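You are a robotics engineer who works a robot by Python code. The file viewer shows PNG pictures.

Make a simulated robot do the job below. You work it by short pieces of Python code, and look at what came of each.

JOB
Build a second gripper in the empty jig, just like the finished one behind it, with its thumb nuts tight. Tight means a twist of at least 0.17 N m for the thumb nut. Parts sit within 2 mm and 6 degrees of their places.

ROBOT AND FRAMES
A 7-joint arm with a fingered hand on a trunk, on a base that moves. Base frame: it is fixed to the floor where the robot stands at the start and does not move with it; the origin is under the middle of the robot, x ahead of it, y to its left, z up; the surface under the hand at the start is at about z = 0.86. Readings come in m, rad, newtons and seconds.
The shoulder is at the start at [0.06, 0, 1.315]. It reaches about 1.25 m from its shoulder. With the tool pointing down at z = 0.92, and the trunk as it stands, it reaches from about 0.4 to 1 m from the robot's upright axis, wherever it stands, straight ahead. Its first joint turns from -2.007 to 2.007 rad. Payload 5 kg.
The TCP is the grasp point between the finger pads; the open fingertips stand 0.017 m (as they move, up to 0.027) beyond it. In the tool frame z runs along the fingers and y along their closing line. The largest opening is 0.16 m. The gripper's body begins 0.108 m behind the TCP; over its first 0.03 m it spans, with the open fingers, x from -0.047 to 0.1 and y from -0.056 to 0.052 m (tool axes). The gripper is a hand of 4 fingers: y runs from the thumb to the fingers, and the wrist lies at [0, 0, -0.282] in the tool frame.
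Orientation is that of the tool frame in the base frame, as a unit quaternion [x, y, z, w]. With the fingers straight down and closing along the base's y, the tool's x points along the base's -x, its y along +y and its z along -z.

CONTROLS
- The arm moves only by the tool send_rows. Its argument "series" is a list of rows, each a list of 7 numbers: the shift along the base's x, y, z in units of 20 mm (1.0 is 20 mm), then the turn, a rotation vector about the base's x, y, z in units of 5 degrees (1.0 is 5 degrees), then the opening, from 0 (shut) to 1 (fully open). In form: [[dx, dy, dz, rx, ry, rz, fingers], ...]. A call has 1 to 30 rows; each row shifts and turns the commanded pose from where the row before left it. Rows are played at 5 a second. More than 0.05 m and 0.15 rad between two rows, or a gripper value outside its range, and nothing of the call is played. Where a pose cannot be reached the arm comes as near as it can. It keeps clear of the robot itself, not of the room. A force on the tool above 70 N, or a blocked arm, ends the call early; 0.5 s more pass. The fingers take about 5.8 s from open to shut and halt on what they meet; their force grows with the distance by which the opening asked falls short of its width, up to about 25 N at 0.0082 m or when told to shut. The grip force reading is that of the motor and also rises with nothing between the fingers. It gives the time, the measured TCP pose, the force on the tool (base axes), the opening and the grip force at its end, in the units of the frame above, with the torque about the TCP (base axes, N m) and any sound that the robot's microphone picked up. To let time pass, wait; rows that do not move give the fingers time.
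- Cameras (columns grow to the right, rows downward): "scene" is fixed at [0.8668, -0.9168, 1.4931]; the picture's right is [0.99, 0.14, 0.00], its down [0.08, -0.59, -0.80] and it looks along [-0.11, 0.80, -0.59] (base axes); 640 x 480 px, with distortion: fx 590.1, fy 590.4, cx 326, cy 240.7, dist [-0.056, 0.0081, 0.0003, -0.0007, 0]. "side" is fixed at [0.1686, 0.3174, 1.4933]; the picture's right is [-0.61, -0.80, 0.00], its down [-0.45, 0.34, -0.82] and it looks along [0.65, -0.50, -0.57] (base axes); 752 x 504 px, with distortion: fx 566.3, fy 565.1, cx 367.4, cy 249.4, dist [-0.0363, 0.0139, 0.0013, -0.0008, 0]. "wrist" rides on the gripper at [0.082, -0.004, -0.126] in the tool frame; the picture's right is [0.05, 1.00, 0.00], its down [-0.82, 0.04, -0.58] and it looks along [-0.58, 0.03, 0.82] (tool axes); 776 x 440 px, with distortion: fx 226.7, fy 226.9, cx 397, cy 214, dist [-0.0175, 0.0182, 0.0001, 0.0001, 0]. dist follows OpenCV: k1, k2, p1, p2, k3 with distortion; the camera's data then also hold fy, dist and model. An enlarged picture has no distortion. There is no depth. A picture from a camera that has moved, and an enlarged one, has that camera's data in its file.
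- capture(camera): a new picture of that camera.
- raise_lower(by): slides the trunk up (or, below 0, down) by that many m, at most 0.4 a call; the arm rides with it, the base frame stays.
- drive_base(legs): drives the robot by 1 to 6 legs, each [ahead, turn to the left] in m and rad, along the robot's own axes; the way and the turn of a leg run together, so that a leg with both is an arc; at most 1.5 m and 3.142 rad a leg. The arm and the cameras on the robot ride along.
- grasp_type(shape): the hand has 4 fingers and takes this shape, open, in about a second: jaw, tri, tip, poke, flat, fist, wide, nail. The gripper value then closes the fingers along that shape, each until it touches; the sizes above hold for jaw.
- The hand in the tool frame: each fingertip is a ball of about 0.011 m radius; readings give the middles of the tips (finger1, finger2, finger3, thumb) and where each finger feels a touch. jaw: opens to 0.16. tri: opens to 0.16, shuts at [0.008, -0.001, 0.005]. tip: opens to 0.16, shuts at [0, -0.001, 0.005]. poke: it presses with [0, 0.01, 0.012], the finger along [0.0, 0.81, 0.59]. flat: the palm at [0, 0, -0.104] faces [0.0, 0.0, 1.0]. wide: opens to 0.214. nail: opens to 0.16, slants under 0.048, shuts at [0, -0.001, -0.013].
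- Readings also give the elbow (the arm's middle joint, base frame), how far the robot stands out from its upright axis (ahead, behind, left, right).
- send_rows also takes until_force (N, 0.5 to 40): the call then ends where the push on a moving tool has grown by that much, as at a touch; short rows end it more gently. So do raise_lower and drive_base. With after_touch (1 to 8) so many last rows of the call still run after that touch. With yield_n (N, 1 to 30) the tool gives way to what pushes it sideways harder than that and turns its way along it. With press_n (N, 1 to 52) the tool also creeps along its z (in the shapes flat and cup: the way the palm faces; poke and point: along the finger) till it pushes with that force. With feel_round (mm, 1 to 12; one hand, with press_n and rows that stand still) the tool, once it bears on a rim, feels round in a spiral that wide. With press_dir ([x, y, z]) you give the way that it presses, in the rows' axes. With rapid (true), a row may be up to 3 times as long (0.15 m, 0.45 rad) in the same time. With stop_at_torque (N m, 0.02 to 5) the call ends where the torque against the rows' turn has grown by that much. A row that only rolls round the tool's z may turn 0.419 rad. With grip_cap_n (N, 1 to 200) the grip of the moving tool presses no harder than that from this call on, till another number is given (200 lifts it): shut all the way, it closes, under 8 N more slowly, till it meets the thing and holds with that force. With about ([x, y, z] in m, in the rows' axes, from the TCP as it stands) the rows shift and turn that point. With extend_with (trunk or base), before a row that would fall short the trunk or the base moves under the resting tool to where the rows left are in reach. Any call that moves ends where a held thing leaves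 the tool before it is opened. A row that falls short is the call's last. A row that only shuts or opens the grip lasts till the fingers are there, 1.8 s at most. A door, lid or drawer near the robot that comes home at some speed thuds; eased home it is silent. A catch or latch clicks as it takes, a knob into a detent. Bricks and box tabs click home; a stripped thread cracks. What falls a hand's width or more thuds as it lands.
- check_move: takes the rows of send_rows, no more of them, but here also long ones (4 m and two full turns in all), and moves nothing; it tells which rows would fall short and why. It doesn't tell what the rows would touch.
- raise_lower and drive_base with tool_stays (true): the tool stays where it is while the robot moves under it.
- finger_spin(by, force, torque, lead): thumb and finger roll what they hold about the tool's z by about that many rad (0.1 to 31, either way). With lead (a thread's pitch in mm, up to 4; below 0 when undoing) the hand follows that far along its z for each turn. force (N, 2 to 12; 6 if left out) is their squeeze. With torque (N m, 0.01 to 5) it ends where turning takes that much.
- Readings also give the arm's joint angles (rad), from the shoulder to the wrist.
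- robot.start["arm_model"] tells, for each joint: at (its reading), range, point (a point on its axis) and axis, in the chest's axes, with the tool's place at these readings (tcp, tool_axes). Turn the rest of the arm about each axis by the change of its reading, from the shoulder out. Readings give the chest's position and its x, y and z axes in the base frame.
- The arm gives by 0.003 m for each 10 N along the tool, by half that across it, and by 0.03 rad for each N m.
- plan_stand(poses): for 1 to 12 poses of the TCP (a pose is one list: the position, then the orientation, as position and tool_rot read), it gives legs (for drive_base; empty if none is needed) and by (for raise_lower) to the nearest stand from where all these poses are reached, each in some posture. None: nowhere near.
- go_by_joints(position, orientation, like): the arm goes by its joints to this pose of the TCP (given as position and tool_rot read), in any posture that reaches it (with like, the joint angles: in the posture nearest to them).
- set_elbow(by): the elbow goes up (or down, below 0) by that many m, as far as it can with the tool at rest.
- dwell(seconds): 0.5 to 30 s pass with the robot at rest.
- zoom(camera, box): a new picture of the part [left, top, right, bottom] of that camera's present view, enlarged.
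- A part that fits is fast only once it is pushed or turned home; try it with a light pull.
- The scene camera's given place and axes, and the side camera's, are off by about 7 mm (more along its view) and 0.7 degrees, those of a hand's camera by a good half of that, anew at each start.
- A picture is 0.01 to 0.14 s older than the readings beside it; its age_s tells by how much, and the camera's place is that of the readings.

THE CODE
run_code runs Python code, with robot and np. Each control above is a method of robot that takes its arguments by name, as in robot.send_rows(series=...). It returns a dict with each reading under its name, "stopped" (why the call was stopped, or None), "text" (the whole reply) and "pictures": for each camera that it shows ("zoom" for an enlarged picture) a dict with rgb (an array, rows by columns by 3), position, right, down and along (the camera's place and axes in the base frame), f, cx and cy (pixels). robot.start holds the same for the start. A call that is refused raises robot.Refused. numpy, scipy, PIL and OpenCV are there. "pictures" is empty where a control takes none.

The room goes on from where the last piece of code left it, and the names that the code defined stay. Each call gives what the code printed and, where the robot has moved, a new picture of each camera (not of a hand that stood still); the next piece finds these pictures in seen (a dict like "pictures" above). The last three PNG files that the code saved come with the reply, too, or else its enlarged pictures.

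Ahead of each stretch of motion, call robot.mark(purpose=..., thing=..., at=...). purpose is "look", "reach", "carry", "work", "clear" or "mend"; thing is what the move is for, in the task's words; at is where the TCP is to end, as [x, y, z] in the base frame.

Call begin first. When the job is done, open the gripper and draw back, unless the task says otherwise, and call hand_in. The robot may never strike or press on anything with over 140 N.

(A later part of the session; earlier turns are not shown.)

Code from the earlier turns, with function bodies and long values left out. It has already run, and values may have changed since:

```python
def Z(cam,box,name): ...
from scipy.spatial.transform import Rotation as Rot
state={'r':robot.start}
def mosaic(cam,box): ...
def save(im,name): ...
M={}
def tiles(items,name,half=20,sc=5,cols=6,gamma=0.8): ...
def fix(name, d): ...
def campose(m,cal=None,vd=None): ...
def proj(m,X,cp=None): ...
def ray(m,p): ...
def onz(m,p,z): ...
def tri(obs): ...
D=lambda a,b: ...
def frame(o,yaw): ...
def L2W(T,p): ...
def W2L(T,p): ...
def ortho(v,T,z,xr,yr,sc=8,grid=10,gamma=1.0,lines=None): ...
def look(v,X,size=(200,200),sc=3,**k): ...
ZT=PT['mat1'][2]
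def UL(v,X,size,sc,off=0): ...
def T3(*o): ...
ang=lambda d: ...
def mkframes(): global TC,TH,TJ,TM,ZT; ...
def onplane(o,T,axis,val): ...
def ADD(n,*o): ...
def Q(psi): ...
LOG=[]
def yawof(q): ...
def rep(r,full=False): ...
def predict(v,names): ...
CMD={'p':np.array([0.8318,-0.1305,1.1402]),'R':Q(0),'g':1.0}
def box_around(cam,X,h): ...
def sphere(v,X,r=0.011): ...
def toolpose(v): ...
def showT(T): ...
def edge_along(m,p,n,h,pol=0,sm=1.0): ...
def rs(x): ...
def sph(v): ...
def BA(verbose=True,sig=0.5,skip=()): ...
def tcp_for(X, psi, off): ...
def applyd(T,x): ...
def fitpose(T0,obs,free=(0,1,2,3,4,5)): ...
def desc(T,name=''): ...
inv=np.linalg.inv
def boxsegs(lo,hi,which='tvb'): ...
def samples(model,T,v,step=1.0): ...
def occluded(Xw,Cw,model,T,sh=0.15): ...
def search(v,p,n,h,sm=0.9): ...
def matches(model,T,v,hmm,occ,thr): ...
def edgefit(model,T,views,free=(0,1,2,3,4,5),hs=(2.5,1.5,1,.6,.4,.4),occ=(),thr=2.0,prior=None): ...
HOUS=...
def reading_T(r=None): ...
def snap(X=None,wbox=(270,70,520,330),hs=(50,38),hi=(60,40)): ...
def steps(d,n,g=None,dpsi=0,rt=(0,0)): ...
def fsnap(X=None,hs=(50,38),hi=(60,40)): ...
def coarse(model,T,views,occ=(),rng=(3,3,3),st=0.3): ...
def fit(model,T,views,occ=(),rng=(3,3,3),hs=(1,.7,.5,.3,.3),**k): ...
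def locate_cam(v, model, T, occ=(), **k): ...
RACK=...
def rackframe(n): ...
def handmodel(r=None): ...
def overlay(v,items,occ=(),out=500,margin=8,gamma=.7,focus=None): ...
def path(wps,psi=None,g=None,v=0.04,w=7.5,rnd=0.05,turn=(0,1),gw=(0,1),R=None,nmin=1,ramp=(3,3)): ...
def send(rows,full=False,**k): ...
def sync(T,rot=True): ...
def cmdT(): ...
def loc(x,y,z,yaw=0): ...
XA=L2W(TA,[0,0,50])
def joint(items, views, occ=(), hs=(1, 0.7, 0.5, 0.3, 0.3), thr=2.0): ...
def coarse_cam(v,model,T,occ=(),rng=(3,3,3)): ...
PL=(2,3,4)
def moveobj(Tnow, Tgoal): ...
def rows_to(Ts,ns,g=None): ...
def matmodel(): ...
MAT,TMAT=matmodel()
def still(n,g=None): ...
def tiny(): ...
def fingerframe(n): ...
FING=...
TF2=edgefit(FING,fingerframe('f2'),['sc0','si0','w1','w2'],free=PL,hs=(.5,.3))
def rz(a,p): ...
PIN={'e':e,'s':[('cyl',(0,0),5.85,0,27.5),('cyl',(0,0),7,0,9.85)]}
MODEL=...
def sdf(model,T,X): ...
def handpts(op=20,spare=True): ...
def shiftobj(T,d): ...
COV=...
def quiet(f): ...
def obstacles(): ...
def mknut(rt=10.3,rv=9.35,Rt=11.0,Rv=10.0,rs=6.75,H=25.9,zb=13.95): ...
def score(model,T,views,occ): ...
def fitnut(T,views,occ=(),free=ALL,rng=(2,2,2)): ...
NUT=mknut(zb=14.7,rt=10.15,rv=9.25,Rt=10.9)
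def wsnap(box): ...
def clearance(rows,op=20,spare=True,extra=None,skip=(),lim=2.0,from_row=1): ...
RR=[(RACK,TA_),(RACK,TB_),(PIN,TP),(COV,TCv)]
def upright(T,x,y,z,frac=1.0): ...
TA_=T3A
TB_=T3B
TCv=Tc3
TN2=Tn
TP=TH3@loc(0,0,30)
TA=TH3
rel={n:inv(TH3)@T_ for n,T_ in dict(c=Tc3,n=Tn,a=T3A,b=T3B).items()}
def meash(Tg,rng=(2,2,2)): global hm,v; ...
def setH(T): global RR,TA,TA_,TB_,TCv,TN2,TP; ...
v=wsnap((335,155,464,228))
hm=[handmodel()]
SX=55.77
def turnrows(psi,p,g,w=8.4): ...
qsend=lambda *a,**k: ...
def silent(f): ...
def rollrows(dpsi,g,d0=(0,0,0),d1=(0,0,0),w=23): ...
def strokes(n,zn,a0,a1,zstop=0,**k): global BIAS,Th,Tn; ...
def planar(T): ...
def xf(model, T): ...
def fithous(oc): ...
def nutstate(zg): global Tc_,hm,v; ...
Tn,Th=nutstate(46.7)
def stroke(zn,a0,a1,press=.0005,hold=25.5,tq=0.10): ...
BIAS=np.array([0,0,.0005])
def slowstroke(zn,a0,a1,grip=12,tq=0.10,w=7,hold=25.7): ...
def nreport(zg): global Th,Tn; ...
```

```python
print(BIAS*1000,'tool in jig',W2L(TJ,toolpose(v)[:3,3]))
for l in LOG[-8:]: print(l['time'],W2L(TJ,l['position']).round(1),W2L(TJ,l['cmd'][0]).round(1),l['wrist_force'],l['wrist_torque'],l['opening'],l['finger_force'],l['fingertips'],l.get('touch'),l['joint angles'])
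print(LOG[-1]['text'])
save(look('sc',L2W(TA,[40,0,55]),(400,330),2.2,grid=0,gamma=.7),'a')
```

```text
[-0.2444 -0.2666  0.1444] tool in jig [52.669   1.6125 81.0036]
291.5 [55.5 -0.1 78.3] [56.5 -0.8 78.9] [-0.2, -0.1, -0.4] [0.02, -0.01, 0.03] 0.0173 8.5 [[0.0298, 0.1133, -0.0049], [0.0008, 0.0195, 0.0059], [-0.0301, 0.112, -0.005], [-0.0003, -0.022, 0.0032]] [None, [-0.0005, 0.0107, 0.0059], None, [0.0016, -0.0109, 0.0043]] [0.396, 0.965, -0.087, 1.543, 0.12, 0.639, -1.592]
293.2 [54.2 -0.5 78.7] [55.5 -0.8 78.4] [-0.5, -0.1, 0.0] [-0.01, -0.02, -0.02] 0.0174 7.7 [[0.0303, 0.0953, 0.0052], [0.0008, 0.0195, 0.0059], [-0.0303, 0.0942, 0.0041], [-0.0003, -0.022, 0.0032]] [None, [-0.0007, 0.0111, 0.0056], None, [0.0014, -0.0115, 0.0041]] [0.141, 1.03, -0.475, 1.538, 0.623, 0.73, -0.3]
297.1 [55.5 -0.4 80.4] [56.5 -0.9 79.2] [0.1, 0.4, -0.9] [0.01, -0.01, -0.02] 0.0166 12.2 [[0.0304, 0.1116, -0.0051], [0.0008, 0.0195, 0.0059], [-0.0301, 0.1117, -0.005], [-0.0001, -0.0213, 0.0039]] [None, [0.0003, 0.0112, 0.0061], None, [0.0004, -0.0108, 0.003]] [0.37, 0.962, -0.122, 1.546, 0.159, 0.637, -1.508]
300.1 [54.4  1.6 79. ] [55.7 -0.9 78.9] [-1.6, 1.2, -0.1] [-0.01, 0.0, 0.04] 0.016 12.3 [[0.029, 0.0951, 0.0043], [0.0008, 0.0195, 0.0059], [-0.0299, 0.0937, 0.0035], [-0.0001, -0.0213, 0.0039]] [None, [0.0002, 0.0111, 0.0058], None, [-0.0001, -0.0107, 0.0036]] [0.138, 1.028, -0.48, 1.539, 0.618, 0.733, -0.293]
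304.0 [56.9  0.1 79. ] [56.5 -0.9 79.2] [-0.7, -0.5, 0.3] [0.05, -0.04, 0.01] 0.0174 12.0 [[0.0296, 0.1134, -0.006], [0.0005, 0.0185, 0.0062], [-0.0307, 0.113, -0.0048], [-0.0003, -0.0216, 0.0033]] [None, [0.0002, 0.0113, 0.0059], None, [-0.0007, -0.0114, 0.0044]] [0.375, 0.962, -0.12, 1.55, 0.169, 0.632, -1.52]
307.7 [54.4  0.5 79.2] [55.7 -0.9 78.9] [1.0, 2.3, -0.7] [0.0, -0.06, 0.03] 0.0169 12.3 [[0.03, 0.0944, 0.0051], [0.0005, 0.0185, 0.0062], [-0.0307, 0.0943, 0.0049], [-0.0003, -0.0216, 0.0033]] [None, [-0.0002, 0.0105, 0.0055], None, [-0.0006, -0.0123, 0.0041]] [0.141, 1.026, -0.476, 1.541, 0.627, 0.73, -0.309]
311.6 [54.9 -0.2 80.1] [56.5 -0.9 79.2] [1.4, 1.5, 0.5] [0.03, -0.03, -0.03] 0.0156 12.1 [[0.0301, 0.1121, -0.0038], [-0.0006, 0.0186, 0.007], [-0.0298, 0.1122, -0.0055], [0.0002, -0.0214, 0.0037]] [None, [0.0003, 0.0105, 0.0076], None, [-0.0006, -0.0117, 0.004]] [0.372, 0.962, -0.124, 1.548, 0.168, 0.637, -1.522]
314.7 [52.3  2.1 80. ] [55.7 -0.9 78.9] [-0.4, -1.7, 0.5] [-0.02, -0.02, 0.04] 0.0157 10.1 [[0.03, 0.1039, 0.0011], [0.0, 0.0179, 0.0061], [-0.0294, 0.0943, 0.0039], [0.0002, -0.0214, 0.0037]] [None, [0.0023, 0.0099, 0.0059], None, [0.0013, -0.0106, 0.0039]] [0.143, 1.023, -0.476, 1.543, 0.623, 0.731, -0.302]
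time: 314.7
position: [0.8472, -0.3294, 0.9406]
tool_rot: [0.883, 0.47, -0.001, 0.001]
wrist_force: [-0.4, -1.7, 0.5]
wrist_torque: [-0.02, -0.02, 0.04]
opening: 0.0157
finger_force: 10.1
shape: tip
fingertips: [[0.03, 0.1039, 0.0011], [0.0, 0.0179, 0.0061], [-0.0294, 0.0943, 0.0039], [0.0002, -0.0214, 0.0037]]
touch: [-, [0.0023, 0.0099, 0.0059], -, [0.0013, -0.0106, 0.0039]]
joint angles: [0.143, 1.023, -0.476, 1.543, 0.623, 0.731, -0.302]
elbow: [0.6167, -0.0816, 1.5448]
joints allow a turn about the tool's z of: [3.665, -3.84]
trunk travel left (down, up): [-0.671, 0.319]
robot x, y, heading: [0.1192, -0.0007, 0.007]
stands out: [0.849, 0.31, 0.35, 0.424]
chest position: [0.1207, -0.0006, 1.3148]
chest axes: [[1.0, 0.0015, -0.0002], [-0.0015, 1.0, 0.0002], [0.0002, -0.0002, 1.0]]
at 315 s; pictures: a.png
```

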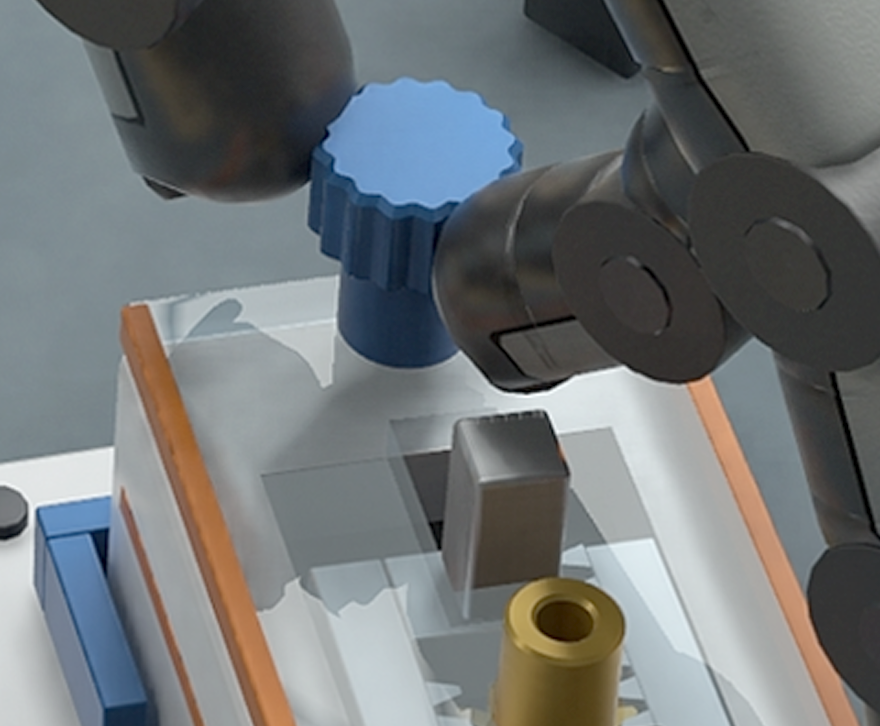

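```python
go=0.027/.16; a0=-50
X=L2W(TJ,[55.7,-0.5,8.22+45.2]); p0=tcp_for(X,a0,[0,-.3,25.0])-BIAS; d=p0-CMD['p']
r=send([[0,0,0,0,0,0,go]]+rollrows(a0-yawof(CMD['R'].as_quat())[0],go,d0=d/2,d1=d/2)+still(2,go))
nreport(45.2)
e=(inv(toolpose(v))@Tn)[:3,3]*1000
def centre_and_grip(hold=25.0):
    e=W2L(toolpose(v),L2W(Tn,[0,0,20]))-[0,-.3,hold-20]
    rows=[]
    if abs(e[0])>.4 or abs(e[1])>.8 or abs(e[2])>1.2: rows=steps(CMD['R'].apply(e/1000),1)+still(1)
    return send(rows+[[0,0,0,0,0,0,0]],grip_cap_n=200)
r=centre_and_grip(); nreport(45.2)
r=send(steps([0,0,0],8,0,dpsi=-20),True,stop_at_torque=0.2); nreport(45.2)
save(np.hstack([overlay(u,[(NUT,Tn)],hm,out=330,margin=12) for u in ['sc','si',v]]),'a')
```

```text
t 317.6 pos [ 848.1 -327.3  941.1] psi -50.16 tilt [-0.3  -0.11] F [-0.3, -0.8, 0.1] T [-0.01, 0.0, 0.05] open 0.0285 grip 0.0 stopped None {'mean force': [-0.07, 0.02, 0.19], "joints allow a turn about the tool's z of": [4.887, -2.618]}
   cmd [ 849.  -324.8  938.9] -50.0 [-0.  0.] rows 8
housing [-0.11  0.11  8.3 ] yaw,pitch,roll [-0.66 -0.01 -0.12]
nut [55.84 -0.2  45.19] yaw,pitch,roll [16.2 -0.  -0. ]
in tool [ 1.81  1.81 26.83] yaw,pitch,roll [  4.19   0.32 179.87]
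nut yaw mod 16.2 in tool mod 4.2
t 320.1 pos [ 848.8 -324.5  937.2] psi -50.16 tilt [-0.25 -0.26] F [-0.4, 0.2, 0.1] T [0.04, -0.05, 0.03] open 0.0188 grip 25.7 stopped None {'mean force': [-0.08, -0.3, -0.1], 'touch': [None, [0.0001, 0.0099, 0.0056], None, [-0.0001, -0.0115, 0.0034]], "joints allow a turn about the tool's z of": [4.887, -2.618]}
   cmd [ 849.4 -322.2  937.1] -50.0 [-0.  0.] rows 3
housing [0.   0.15 8.48] yaw,pitch,roll [-0.67 -0.19 -0.05]
nut [55.82 -0.17 45.16] yaw,pitch,roll [16.43 -0.    0.  ]
in tool [ 0.14 -0.6  23.9 ] yaw,pitch,roll [  3.95   0.53 179.95]
nut yaw mod 16.4 in tool mod 3.9
time: 323.3
position: [0.8487, -0.3243, 0.9367]
tool_rot: [0.571, 0.821, 0.001, 0.003]
wrist_force: [-0.6, -3.0, 0.7]
wrist_torque: [0.0, 0.02, 0.23]
opening: 0.0185
finger_force: 25.0
shape: tip
fingertips: [[0.0301, 0.0985, 0.004], [0.0003, 0.0182, 0.0048], [-0.0298, 0.0938, 0.0055], [0.0002, -0.0212, 0.0035]]
touch: [-, [-0.0006, 0.0096, 0.0045], -, [0.0001, -0.0118, 0.0034]]
joint angles: [0.283, 0.981, -0.253, 1.546, 0.351, 0.653, -1.061]
elbow: [0.5977, -0.1327, 1.5585]
joints allow a turn about the tool's z of: [4.538, -2.967]
trunk travel left (down, up): [-0.671, 0.319]
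robot x, y, heading: [0.1192, -0.0007, 0.007]
stands out: [0.843, 0.31, 0.35, 0.394]
chest position: [0.1206, -0.0003, 1.3157]
chest axes: [[1.0, 0.0018, -0.0003], [-0.0018, 1.0, 0.0002], [0.0003, -0.0002, 1.0]]
   cmd [ 849.4 -322.2  937.1] -70.0 [0. 0.] rows 8
housing [-0.01  0.17  8.25] yaw,pitch,roll [-0.67 -0.05 -0.1 ]
nut [55.78 -0.15 45.13] yaw,pitch,roll [ 1.14 -0.    0.  ]
in tool [-0.22 -0.6  24.28] yaw,pitch,roll [  -0.41    0.2  -179.84]
nut yaw mod 1.1 in tool mod 22.1
at 323 s; pictures: scene, wrist, side, a.png
```

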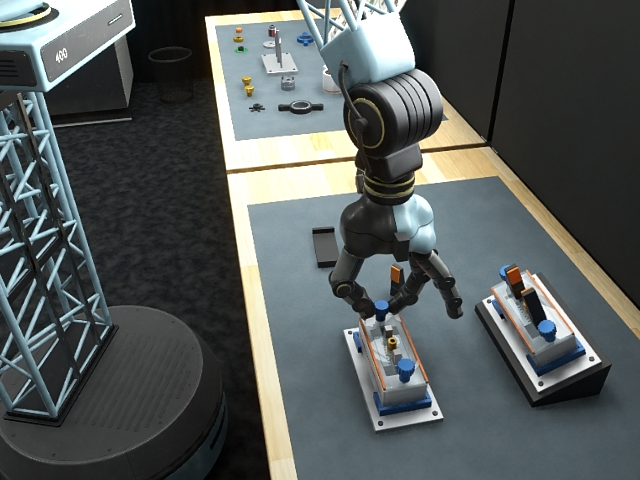

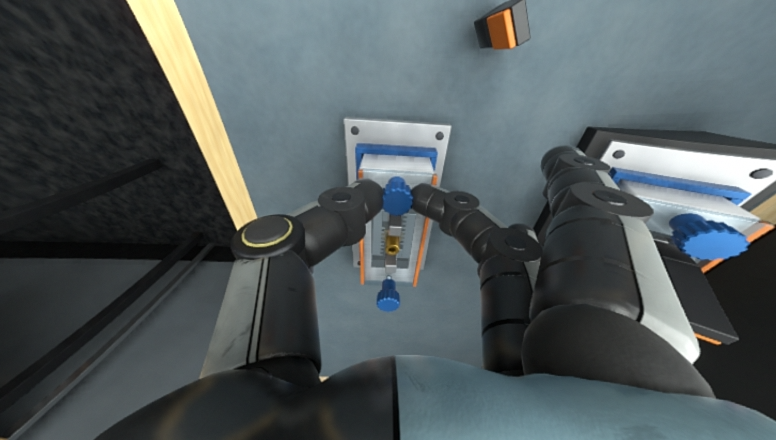

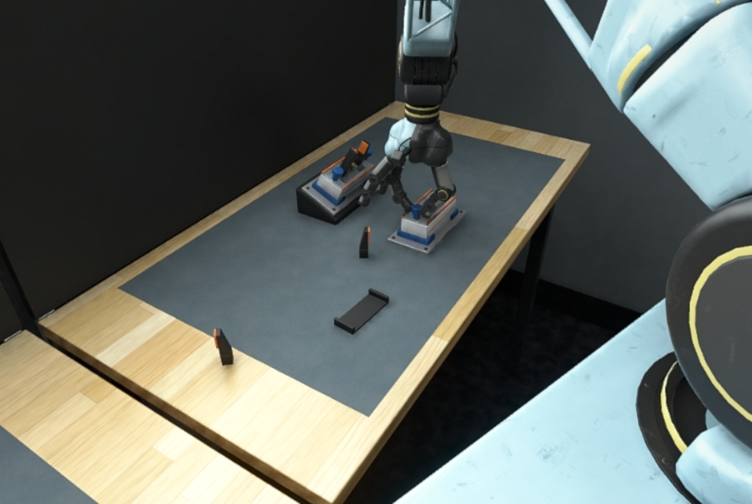

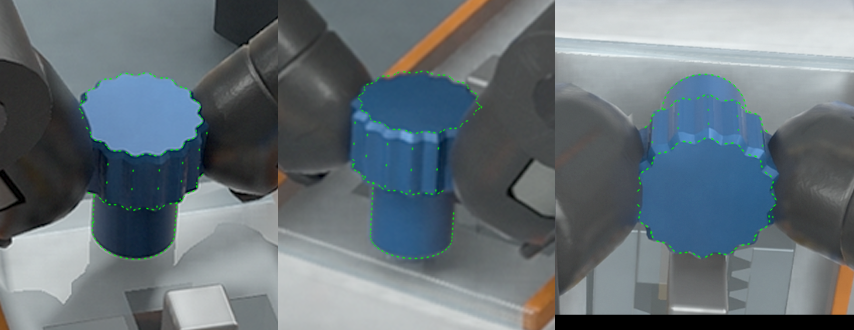

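```python
tz=[]
for i in range(3):
    r=qsend(steps([0,0,0],1,0,dpsi=-1.5)); tz.append(r['wrist_torque'][2]); print(r['time'],r['wrist_torque'],r['wrist_force'],r.get('heard'),r['finger_force'])
    if tz[-1]>0.30: break
for i in range(2):
    r=robot.dwell(seconds=0.5); state['r']=r; print(r['time'],r['wrist_torque'],r['wrist_force'],r.get('heard'))
nreport(45.2); tiny()
print('free-hand torque mean',np.mean([l['wrist_torque'][2] for l in LOG if l['finger_force']<1]),np.std([l['wrist_torque'][2] for l in LOG if l['finger_force']<1]))
```

```text
323.7 [0.01, 0.0, 0.2] [-0.9, -1.3, 0.1] None 25.1
324.1 [-0.01, 0.01, 0.27] [-0.1, -1.6, -0.6] None 24.9
324.6 [0.03, -0.06, 0.27] [-0.9, 0.0, 0.8] None 25.1
325.1 [0.01, 0.01, 0.19] [0.0, -0.6, 0.7] None
325.6 [0.01, 0.0, 0.24] [-0.1, -0.6, 0.6] None
housing [0.38 0.14 8.41] yaw,pitch,roll [-0.67 -0.23 -0.12]
nut [55.82 -0.2  45.12] yaw,pitch,roll [19.72 -0.    0.  ]
in tool [-0.17 -0.66 24.49] yaw,pitch,roll [ -23.39    0.28 -179.93]
nut yaw mod 19.7 in tool mod 21.6
free-hand torque mean -0.0005128205128205126 0.019473679534407717
at 326 s; pictures: scene, wrist, side
```

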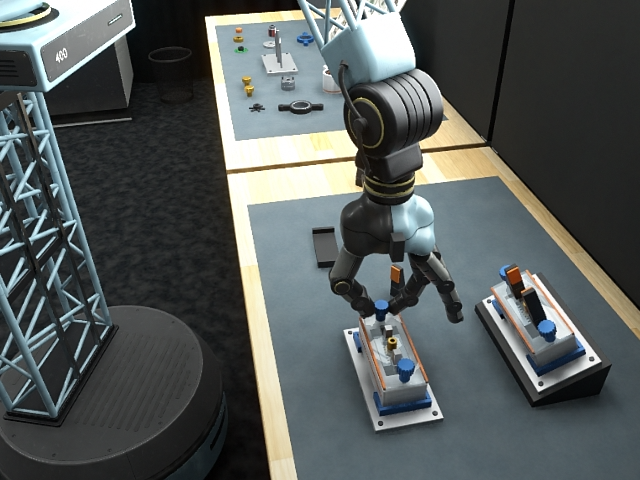

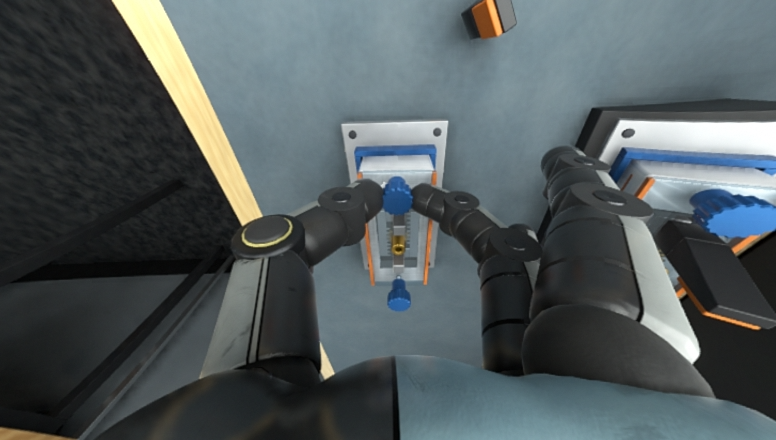

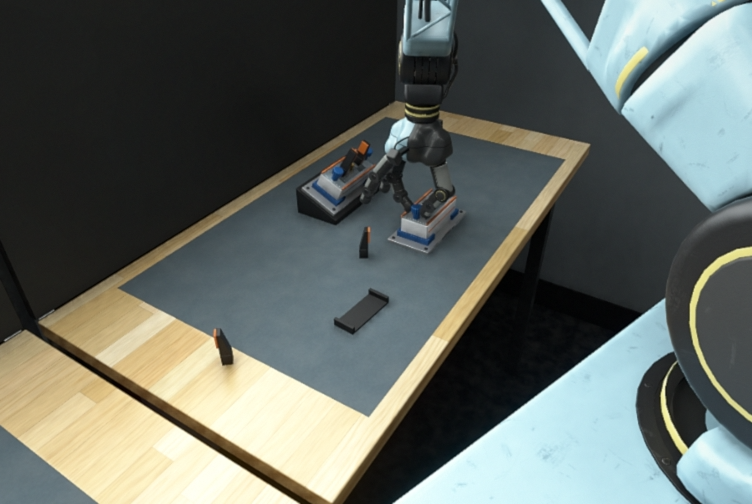

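```python
TN1=Tn; rel['n1']=inv(Th)@Tn
setH(TJ@loc(0.2,0.3,8.22,-0.6)); SX=-55.77
sync(toolpose(v),False); BIAS=np.zeros(3)
go=0.031/.16
p0=tcp_for(L2W(TA,[SX,0,47.8]),-60,[0,-.5,25.5])
robot.mark(purpose='clear',thing='second thumb nut',at=(CMD['p']+[0,0,.006]).tolist())
r=qsend([[0,0,0,0,0,0,go]])
rows=path([L2W(TA,[40,0,80]),L2W(TA,[-40,0,80]),p0],psi=-60,v=0.02,rnd=0.02,turn=(.0,1)); clearance(rows,31,lim=1.5)
robot.mark(purpose='reach',thing='first thumb nut',at=p0.tolist())
r=send(rows); nreport(47.8)
setH(planar(Th)); BIAS=(toolpose(v)[:3,3]-CMD['p'])*.7
def strokes(n,zn,a0,a1,zstop=0,**k):
    global BIAS,Tn,Th
    for i in range(n):
        r,ok=stroke(zn,a0,a1,**k); zp=zn-abs(a1-a0)/360*.8
        Tn,Th=nutstate(zp); zm=(inv(Th)@Tn)[2,3]*1000; zn=.5*(zm+zp); e=(inv(toolpose(v))@Tn)[:3,3]*1000
        H=inv(TJ)@Th; eu=Rot.from_matrix(H[:3,:3]).as_euler('ZYX',degrees=True)
        print('t',r['time'],'nut z %.2f'%zm,'in tool',e.round(1),'F',r['wrist_force'],'Tz',r['wrist_torque'][2],'housing',(H[:3,3]*1000).round(2),eu.round(2),r['stopped'],r.get('heard'))
        if r['stopped']: BIAS=toolpose(v)[:3,3]-CMD['p']
        else: BIAS=BIAS*.45+.55*(toolpose(v)[:3,3]-CMD['p'])
        if not ok or np.abs(eu[1:]).max()>1.5 or H[2,3]>.0092 or np.linalg.norm(r['wrist_force'])>7 or zn<zstop or abs(e[0])>2.2 or abs(zm-zp)>.6: break
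    return zn
def stroke(zn,a0,a1,press=.0004,hold=25.5,tq=0.10):
    go=0.027/.16; X=L2W(TA,[SX,0,zn])
    p0=tcp_for(X,a0,[0,-.5,hold])-BIAS; p1=tcp_for(X,a1,[-.1,-.5,hold])-BIAS
    d=p0-CMD['p']
    r=qsend(([[0,0,0,0,0,0,go]] if CMD['g']==0 else [])+rollrows(a0-yawof(CMD['R'].as_quat())[0],go,d0=d/2,d1=d/2)+[[0,0,0,0,0,0,0]],grip_cap_n=8)
    if r['stopped'] or r['finger_force']<6 or not 0.015<r['opening']<0.021: rep(r); return r,False
    d=p1-p0
    r=qsend(rollrows(a1-a0,0,d0=d/2+[0,0,-press],d1=d/2),stop_at_torque=tq)
    return r,not r['stopped']
for z in(45.2,):
    for a in(-15,-40,-70,-100,-120):
        P,L=handpts(27); T=np.eye(4);T[:3,:3]=Q(a).as_matrix();T[:3,3]=L2W(TA,[SX,0,z+25.5]); print(z,a,[(sdf(m,U,L2W(T,P[:,:3]))-P[:,3]).min().round(1) for m,U in[(RACK,TB_),(MODEL,TM),(NUT,TN1)]])
robot.mark(purpose='work',thing='first thumb nut',at=L2W(TA,[SX,0,70.2]).tolist())
zn=strokes(6,47.8,-16,-120,zstop=45.6)
save(np.hstack([overlay(u,[(NUT,Tn)],hm,out=300,margin=12) for u in ['sc',v]]),'a')
```

```text
{'housing': (14.9, 7, 'thumb'), 'rackA': (13.5, 2, 'finger'), 'rackB': (14.1, 5, 'finger'), 'pin': (15.0, 3, 'finger'), 'n1': (5.6, 1, 'thumb'), 'n2': (4.0, 7, 'thumb'), 'cover': (10.1, 7, 'thumb')} rows 8
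t 329.4 pos [ 884.9 -430.3  941.8] psi -60.00 tilt [0.06 0.1 ] F [0.5, 0.2, 0.5] T [-0.02, 0.0, -0.01] open 0.032 grip 0.1 stopped None {"joints allow a turn about the tool's z of": [4.712, -2.443]}
   cmd [ 886.1 -429.9  942.2] -60.0 [-0. -0.] rows 8
housing [0.41 0.17 8.33] yaw,pitch,roll [-0.72  0.02 -0.12]
nut [-55.94  -0.54  47.69] yaw,pitch,roll [ 1.42 -0.   -0.  ]
in tool [-1.1   0.49 24.95] yaw,pitch,roll [  9.13  -0.11 179.71]
nut yaw mod 1.4 in tool mod 9.1
45.2 -15 [np.float64(3.1), np.float64(60.7), np.float64(9.8)]
45.2 -40 [np.float64(13.1), np.float64(36.1), np.float64(49.7)]
45.2 -70 [np.float64(24.3), np.float64(34.7), np.float64(91.1)]
45.2 -100 [np.float64(12.5), np.float64(43.6), np.float64(71.7)]
45.2 -120 [np.float64(4.0), np.float64(81.1), np.float64(55.9)]
t 333.5 nut z 47.51 in tool [ 0.2 -0.3 25.5] F [-0.2, -0.2, 0.1] Tz 0.04 housing [ 0.61 -0.01  8.34] [-0.45 -0.08 -0.09] None None
t 339.2 nut z 47.27 in tool [-1.  -0.2 25.5] F [0.8, 1.1, -0.2] Tz 0.02 housing [0.18 0.17 8.33] [-0.64 -0.06 -0.1 ] None None
t 344.9 nut z 47.15 in tool [-1.6  0.6 26. ] F [1.9, 3.9, 0.0] Tz 0.04 housing [-0.13  0.19  8.33] [-0.62 -0.07 -0.12] None None
t 350.5 nut z 46.80 in tool [-0.6  0.3 25.1] F [2.0, 2.6, -0.4] Tz 0.02 housing [-0.23  0.11  8.8 ] [-0.56 -0.01 -1.09] None None
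t 356.3 nut z 46.67 in tool [-1.   0.4 25.9] F [1.0, 2.3, 0.7] Tz 0.02 housing [-0.28  0.43  8.33] [-0.42 -0.06 -0.1 ] None None
t 362.0 nut z 46.28 in tool [-1.3  0.6 25.5] F [1.1, 3.4, 0.7] Tz 0.03 housing [-0.34  0.77  8.38] [-0.09 -0.08 -0.08] None None
at 362 s; pictures: scene, wrist, side, a.png
```

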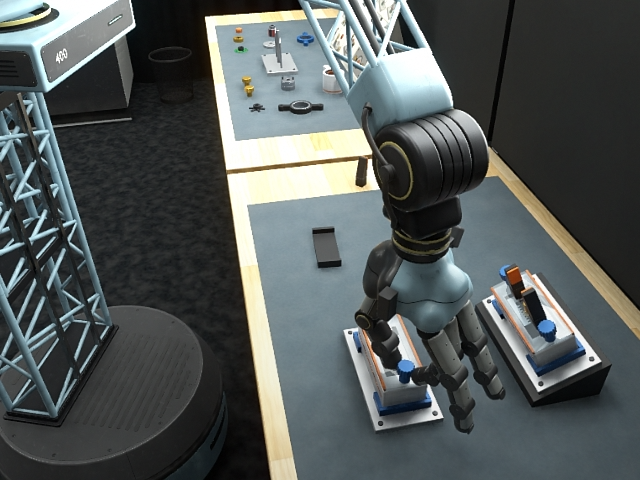

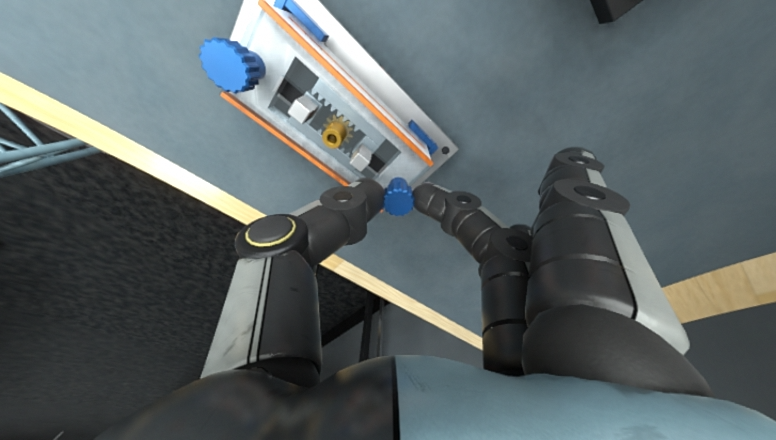

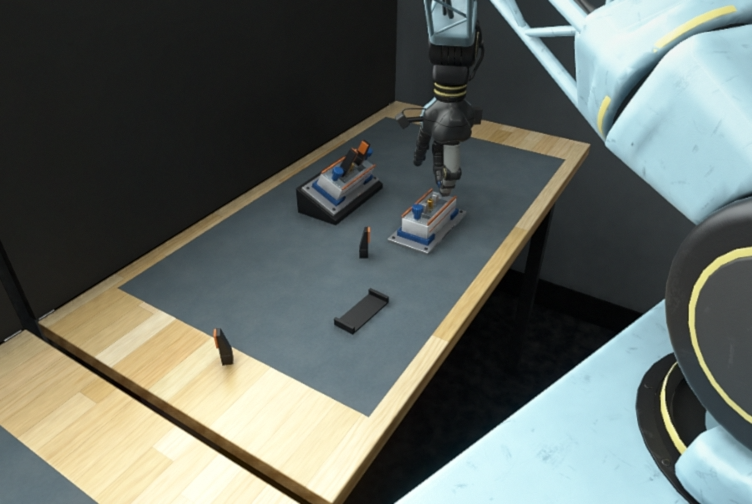

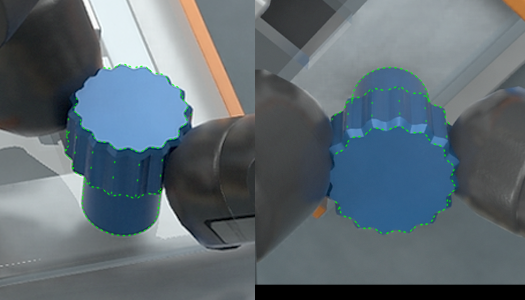

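```python
print(W2L(TJ,Tn[:3,3]),W2L(TJ,L2W(TA,[SX,0,0])),BIAS*1000)
for l in LOG[-6:]: print(W2L(TJ,l['position']).round(1),W2L(TJ,l['cmd'][0]).round(1),l['wrist_force'])
setH(TJ@loc(-0.3,0.2,8.22,-0.1))
zn=strokes(5,46.35,-16,-120,zstop=45.45)
save(np.hstack([overlay(u,[(NUT,Tn)],hm,out=300,margin=12) for u in ['sc',v]]),'a')
```

```text
[-56.2574   0.612   54.5898] [-55.3542   1.0774   8.22  ] [0.7931 2.6561 0.8053]
[-56.1   0.5  79.7] [-56.4   1.8  80.6] [0.0, 1.3, 0.4]
[-55.6   1.2  81. ] [-57.2   1.7  80.2] [2.0, 2.6, -0.4]
[-55.4   1.5  80.5] [-56.5   1.7  80.2] [-0.3, -0.9, 0.1]
[-55.4  -0.1  80.1] [-57.3   1.6  79.8] [1.0, 2.3, 0.7]
[-55.1   2.1  79.4] [-56.8   2.   79.6] [-0.8, -0.6, -0.4]
[-55.4   0.4  79.9] [-57.5   1.9  79.2] [1.1, 3.4, 0.7]
t 367.8 nut z 46.10 in tool [ 0.3 -0.5 24.6] F [-0.2, 1.6, 0.2] Tz 0.01 housing [-0.38  0.78  8.34] [-0.1  -0.06 -0.05] None None
t 373.9 nut z 45.85 in tool [ 0.2 -0.7 24.8] F [-2.0, 2.5, 0.1] Tz 0.02 housing [-0.33  0.85  8.38] [-0.08 -0.07 -0.03] None None
t 379.7 nut z 45.58 in tool [ 0.1 -0.3 25.3] F [1.0, 1.9, -0.3] Tz 0.01 housing [-0.3   0.84  8.39] [-0.08 -0.08 -0.05] None None
t 385.8 nut z 45.43 in tool [-0.3 -0.6 25.6] F [-0.5, 0.2, 1.9] Tz 0.01 housing [-0.32  0.81  8.37] [-0.08 -0.09 -0.05] None None
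at 386 s; pictures: scene, wrist, side, a.png
```

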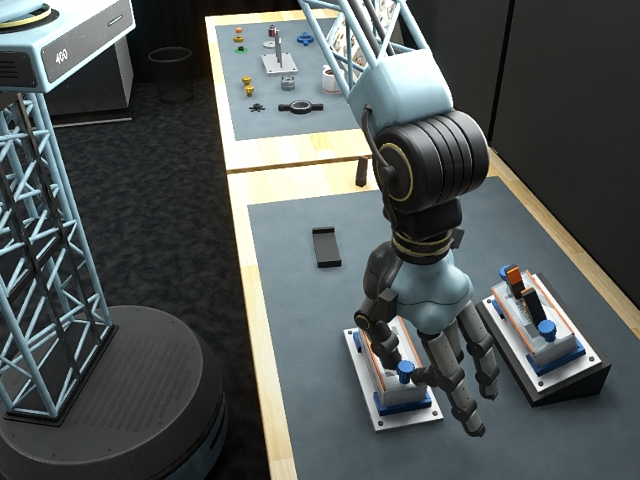

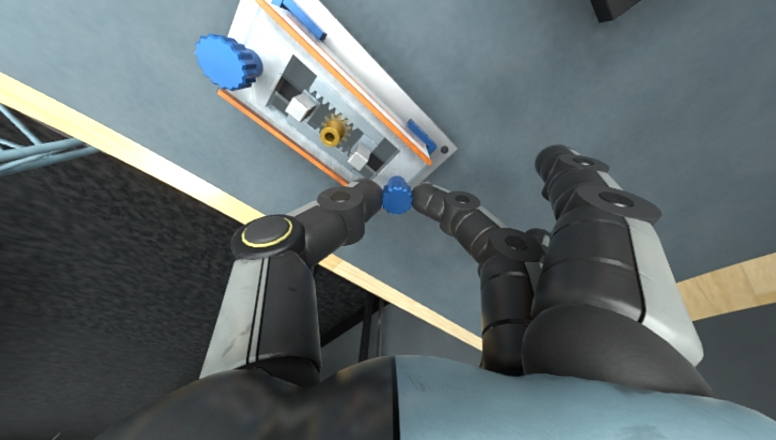

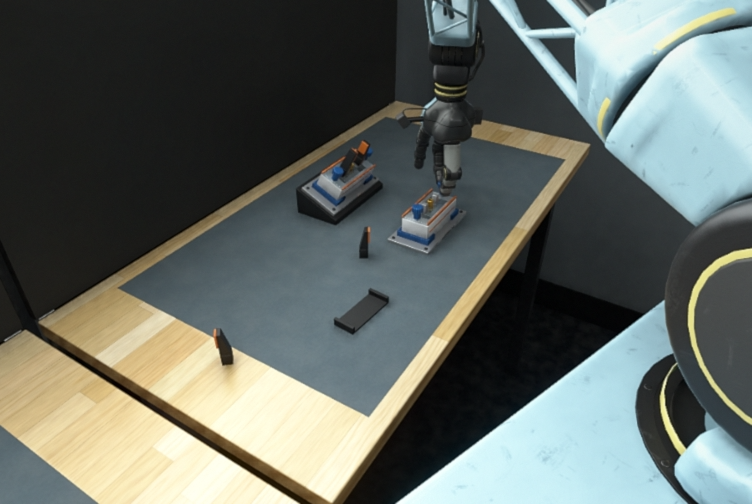

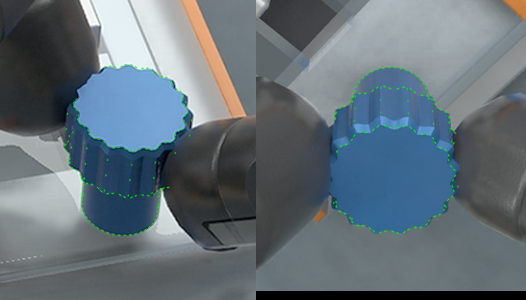

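```python
def tightstroke(a0=-20,a1=-115,tq=0.17):
    global BIAS
    go=0.027/.16
    X=Tn[:3,3]; p0=tcp_for(X,a0,[0,-.4,25.0])-BIAS; d=p0-CMD['p']
    r=qsend([[0,0,0,0,0,0,go]]+rollrows(a0-yawof(CMD['R'].as_quat())[0],go,d0=d/2,d1=d/2)+still(1,go))
    silent(nreport)(45.3); print('open',W2L(toolpose(v),L2W(Tn,[0,0,20])).round(1))
    r=silent(centre_and_grip)(); assert r['finger_force']>20
    p1=CMD['p']+Q(a0).apply([0,-.0005,0])-Q(a1).apply([0,-.0005,0])
    r=send(turnrows(a1,p1,0,5),stop_at_torque=tq); nreport(45.2)
    BIAS=(toolpose(v)[:3,3]-CMD['p'])
    return r
for i in range(2):
    r=tightstroke()
    if r['stopped'] or r['wrist_torque'][2]>0.1 or abs((inv(toolpose(v))@Tn)[0,3])>.002: break
save(np.hstack([overlay(u,[(NUT,Tn)],hm,out=300,margin=12) for u in ['sc',v]]),'a')
```

```text
open [-0.1  0.4  3.9]
t 394.7 pos [ 887.  -430.2  937.2] psi -114.91 tilt [-0.35 -0.09] F [0.2, 2.4, -0.3] T [-0.03, -0.02, 0.05] open 0.017 grip 24.8 stopped None {'touch': [None, [0.0003, 0.0122, 0.0071], None, [0.0, -0.0107, 0.0036]], "joints allow a turn about the tool's z of": [3.665, -3.316]}
   cmd [ 886.3 -432.7  939. ] -115.0 [0. 0.] rows 19
housing [-0.48  0.76  8.75] yaw,pitch,roll [-0.1   0.33 -0.06]
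nut [-55.87  -0.31  45.26] yaw,pitch,roll [2.63 0.   0.01]
in tool [-0.18 -0.14 23.64] yaw,pitch,roll [-47.71  -0.07 179.88]
nut yaw mod 2.6 in tool mod 19.8
open [-0.4 -0.3  4.9]
t 404.7 pos [ 887.5 -430.9  939.2] psi -114.75 tilt [-0.22  0.13] F [-1.0, 0.5, 0.0] T [-0.01, -0.03, 0.1] open 0.0185 grip 25.2 stopped None {'touch': [None, [-0.0003, 0.0114, 0.0046], None, [0.0001, -0.0106, 0.0028]], "joints allow a turn about the tool's z of": [3.665, -3.316]}
   cmd [ 886.9 -433.3  940.4] -115.0 [ 0. -0.] rows 20
housing [-0.25  0.23  8.38] yaw,pitch,roll [-0.7   0.06  0.11]
nut [-55.95  -0.3   45.32] yaw,pitch,roll [ 1.71 -0.    0.  ]
in tool [-0.46  0.02 26.01] yaw,pitch,roll [-45.92  -0.13 179.91]
nut yaw mod 1.7 in tool mod 21.6
at 405 s; pictures: scene, wrist, side, a.png
```

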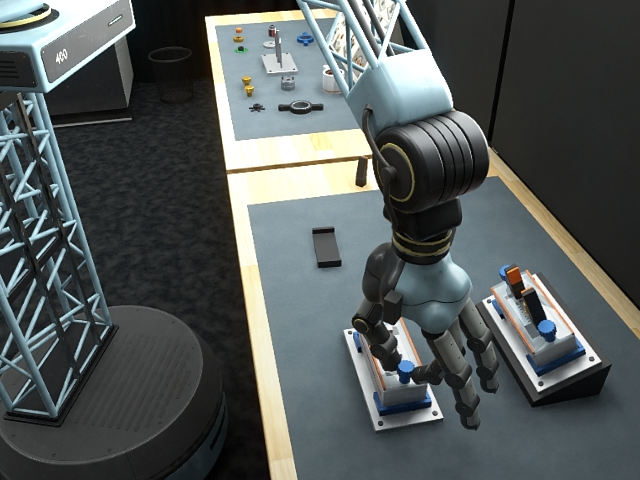

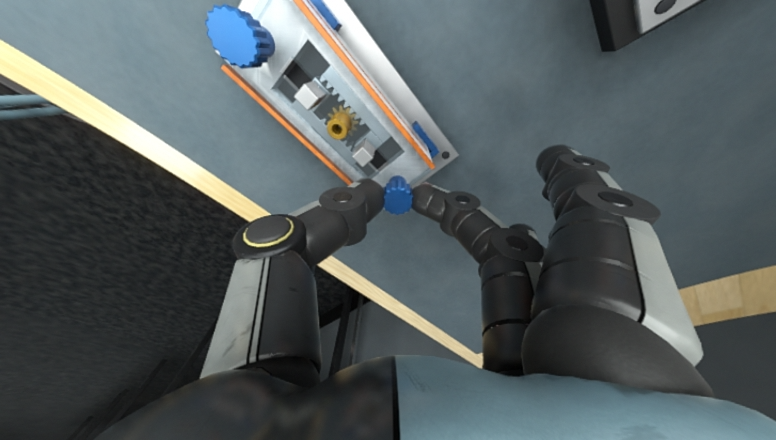

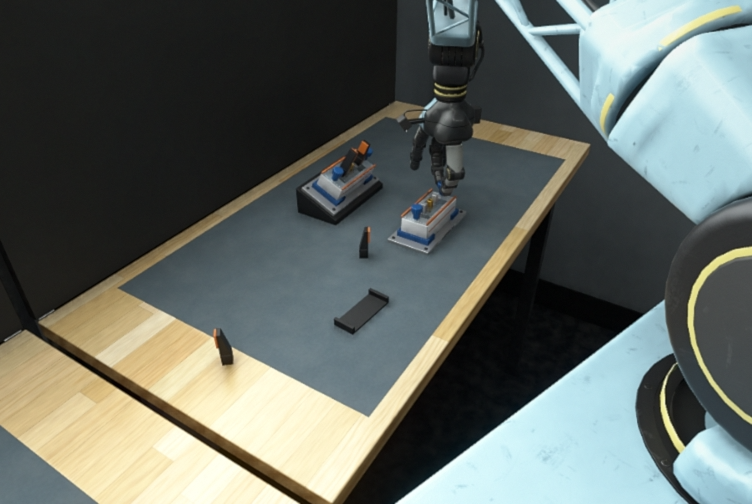

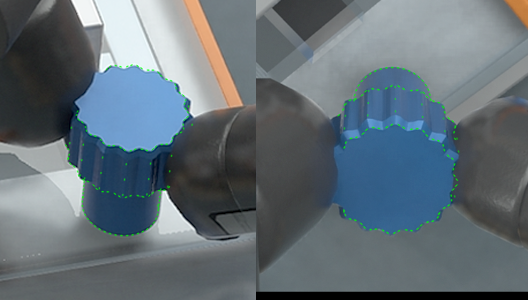

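```python
a0=-40; a1=-112; go=0.027/.16
p0=tcp_for(Tn[:3,3],a0,[0,-.4,25.0])-BIAS; d=p0-CMD['p']
r=qsend([[0,0,0,0,0,0,go]]+rollrows(a0-yawof(CMD['R'].as_quat())[0],go,d0=d/2,d1=d/2)+still(1,go))
nreport(45.2)
r=centre_and_grip(); assert r['finger_force']>20
r=send(turnrows(a1,CMD['p']+Q(a0).apply([0,-.0005,0])-Q(a1).apply([0,-.0005,0]),0,3),stop_at_torque=0.21); nreport(45.2)
save(np.hstack([overlay(u,[(NUT,Tn)],hm,out=300,margin=12) for u in ['sc',v]]),'a')
```

```text
housing [-0.29  0.16  8.27] yaw,pitch,roll [-0.77  0.06 -0.14]
nut [-55.9   -0.64  45.12] yaw,pitch,roll [ 2.15 -0.01 -0.  ]
in tool [ 0.21 -1.17 25.5 ] yaw,pitch,roll [ 28.54   0.18 179.85]
nut yaw mod 2.2 in tool mod 6.0
t 409.0 pos [ 886.1 -430.8  938.3] psi -39.99 tilt [-0.19 -0.18] F [0.0, -0.4, -0.8] T [0.05, -0.01, -0.02] open 0.0172 grip 24.6 stopped None {'mean force': [-0.01, -0.12, 0.08], 'touch': [None, [-0.0003, 0.0104, 0.0061], None, [-0.001, -0.0094, 0.004]], "joints allow a turn about the tool's z of": [5.061, -2.094]}
   cmd [ 886.1 -434.1  938.9] -40.0 [ 0. -0.] rows 3
t 414.1 pos [ 885.8 -430.7  938.3] psi -68.81 tilt [-0.19 -0.28] F [-1.0, 0.8, 0.6] T [0.01, 0.0, 0.15] open 0.0168 grip 24.9 stopped stopped in row 11: the torque grew by the amount asked; the commanded pose is now the measured one {'touch': [None, [0.0002, 0.0108, 0.0061], None, [0.0003, -0.0099, 0.0031]], "joints allow a turn about the tool's z of": [4.538, -2.618], 'stopped in row 11': 'the torque grew by the amount asked; the commanded pose is now the measured one'}
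   cmd [ 886.3 -434.6  938.9] -112.0 [-0. -0.] rows 24
housing [-0.2   0.21  8.22] yaw,pitch,roll [-0.72 -0.02 -0.09]
nut [-55.88  -0.5   45.1 ] yaw,pitch,roll [-1.08  0.   -0.  ]
in tool [ 0.3   0.41 24.83] yaw,pitch,roll [   2.62    0.26 -179.77]
nut yaw mod 21.4 in tool mod 2.6
at 414 s; pictures: scene, wrist, side, a.png
```

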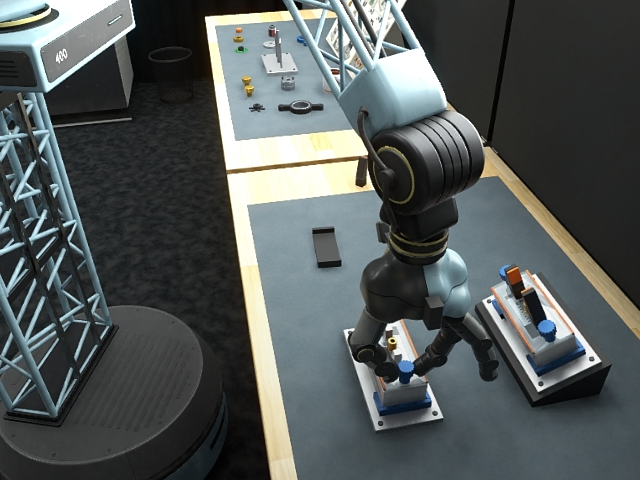

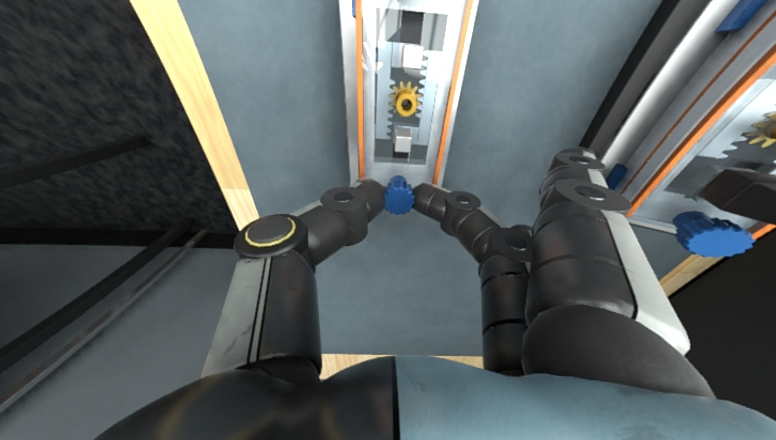

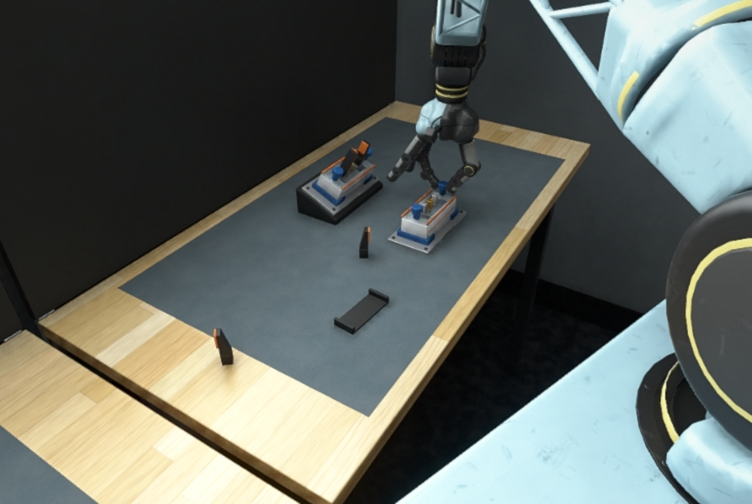

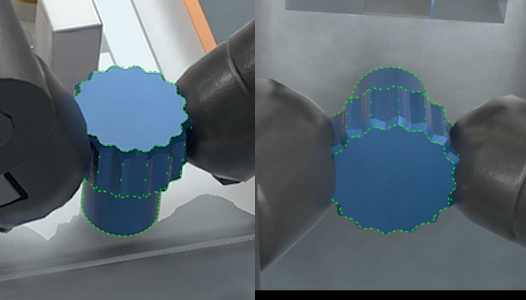

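```python
tz=[]
for i in range(5):
    r=qsend(steps([0,0,0],1,0,dpsi=-1.5)); tz.append(r['wrist_torque'][2]); print(r['time'],r['wrist_torque'],r['wrist_force'],r.get('heard'),r['finger_force'])
    if tz[-1]>0.31 or (len(tz)>=3 and np.mean(tz[-2:])>0.235): break
nreport(45.2); tiny()
```

```text
414.7 [0.01, -0.04, 0.21] [-0.2, 0.6, 0.0] None 24.9
415.5 [0.04, -0.02, 0.24] [-1.3, 0.8, -0.1] None 24.7
416.0 [0.01, -0.01, 0.24] [-1.4, 0.4, 2.9] None 25.1
housing [-0.2   0.22  8.22] yaw,pitch,roll [-0.71 -0.04 -0.09]
nut [-55.89  -0.45  45.14] yaw,pitch,roll [19.24 -0.    0.  ]
in tool [ 0.21  0.45 24.8 ] yaw,pitch,roll [ -21.93    0.37 -179.75]
nut yaw mod 19.2 in tool mod 0.6
at 416 s; pictures: scene, wrist, side
```

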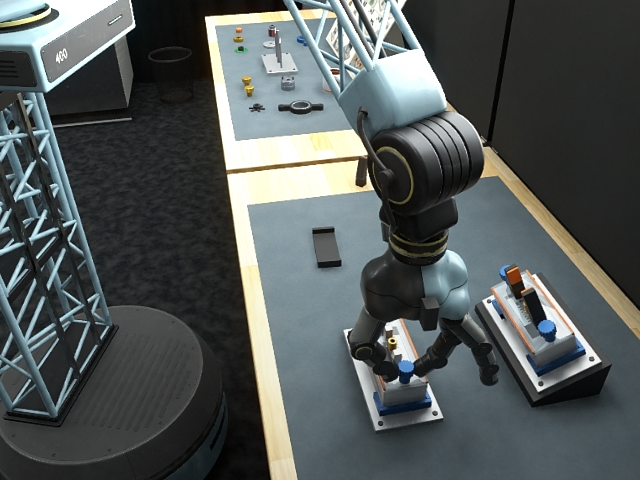

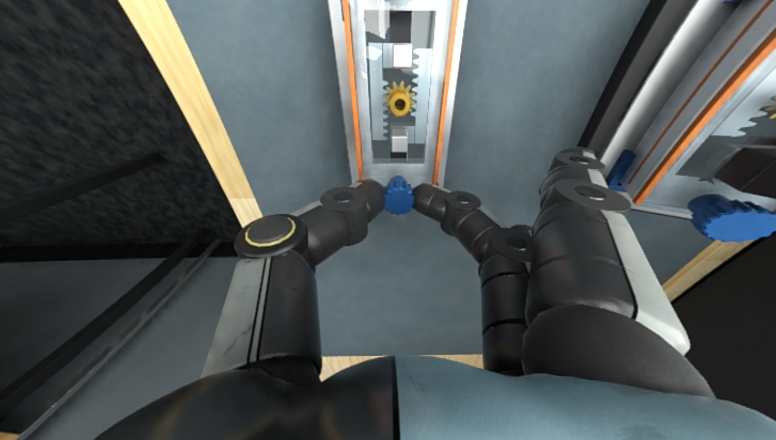

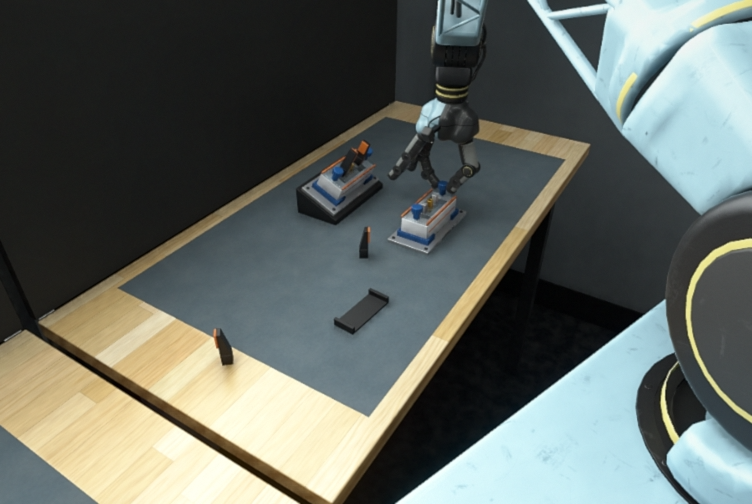

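```python
rel['n']=inv(Th)@Tn; setH(planar(Th)); TN1=TA@rel['n1']
sync(toolpose(v),False)
robot.mark(purpose='clear',thing='first thumb nut',at=(CMD['p']+[0,0,.045]).tolist())
r=qsend([[0,0,0,0,0,0,0.031/.16]])
psi=ang(TF2[:,0])-180; GP=[1.5,0,29]; tgt=tcp_for(L2W(TF2,GP),psi,[0,-0.3,5.1]); p=CMD['p']
rows=path([[p[0],p[1],ZT+.135],tgt+[0,0,.095],tgt+[0,0,.030]],psi=psi,g=0.032/.16,v=0.036,rnd=0.04,turn=(.15,.85),ramp=(4,6))+still(1,.032/.16); clearance(rows,31)
robot.mark(purpose='reach',thing='first gripper finger',at=tgt.tolist())
r=send(rows)
v=snap(XA,wbox=(335,140,464,230),hs=(50,66)); hm=[handmodel()]
coarse_cam(v,FING,TF2,hm); joint([(FING,TF2,()),(MAT,TMAT,())],[v],hm); Tt=toolpose(v); desc(inv(Tt)@TF2,'in tool')
def refit_assembly(extra=()):
    global TN1,RR
    Ts=quiet(joint)([(HOUS,TA,PL),(COV,TCv,PL),(NUT,TN2,(2,3,4,5)),(RACK,TA_,PL),(RACK,TB_,PL),(NUT,TN1,(2,3,4,5)),(PIN,TP,PL)],['sc','si'],hm+list(extra)); desc(inv(TJ)@Ts[0],'housing')
    for n,T_ in zip(['c','n','a','b','n1','p'],Ts[1:]): rel[n]=inv(Ts[0])@T_; desc(rel[n],n)
    setH(Ts[0]); TN1=TA@rel['n1']; RR=RR+[(NUT,TN1)]
rel['a']=loc(22.4,-1.1,29.95,179); rel['b']=loc(-21.66,-.35,29.95,0); setH(TA)
refit_assembly()
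save(np.hstack([overlay(v,[(FING,TF2)],hm,out=400,margin=3),overlay('sc',[(HOUS,TA)]+RR,out=400,margin=14),overlay('si',[(HOUS,TA)]+RR,out=400,margin=14)]),'a')
```

```text
{'model': (9.0, 6, 'spare'), 'housing': (21.4, 1, 'finger'), 'f2': (6.4, 22, 'thumb'), 'n2': (6.4, 1, 'finger'), 'cover': (20.9, 1, 'thumb')} rows 24
t 422.6 pos [779.9 116.5 923.6] psi -116.91 tilt [-0.2  -0.12] F [0.2, -0.4, 0.3] T [-0.02, -0.02, 0.02] open 0.0318 grip 0.1 stopped None {"joints allow a turn about the tool's z of": [3.316, -4.538]}
   cmd [779.7 117.2 924.7] -116.75 [-0.  0.] rows 24
  joint [(0, 'w92', 157, 0.36), (1, 'w92', 24, 1.36)]
  vd [-0.1 -0.1 -0.5  0.4  0.7 -0.1] tool [781.07 115.72 922.99] psi -116.90 [-0.21 -0.16]
in tool [-0.68 -2.44 62.35] yaw,pitch,roll [  -0.14    0.11 -179.76]
housing [-0.31 -0.03  8.22] yaw,pitch,roll [-0.6  0.   0. ]
c [ 0.44 -0.34 40.2 ] yaw,pitch,roll [-0.12  0.    0.  ]
n [-55.84  -0.04  45.25] yaw,pitch,roll [19.68 -0.    0.  ]
a [22.42 -1.06 29.95] yaw,pitch,roll [179.34   0.     0.  ]
b [-21.5   -0.13  29.95] yaw,pitch,roll [-0.13  0.    0.  ]
n1 [55.79  0.03 45.27] yaw,pitch,roll [20.72 -0.    0.  ]
p [ 0.23 -0.3  29.9 ] yaw,pitch,roll [19.1  0.   0. ]
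at 423 s; pictures: scene, wrist, side, a.png
```

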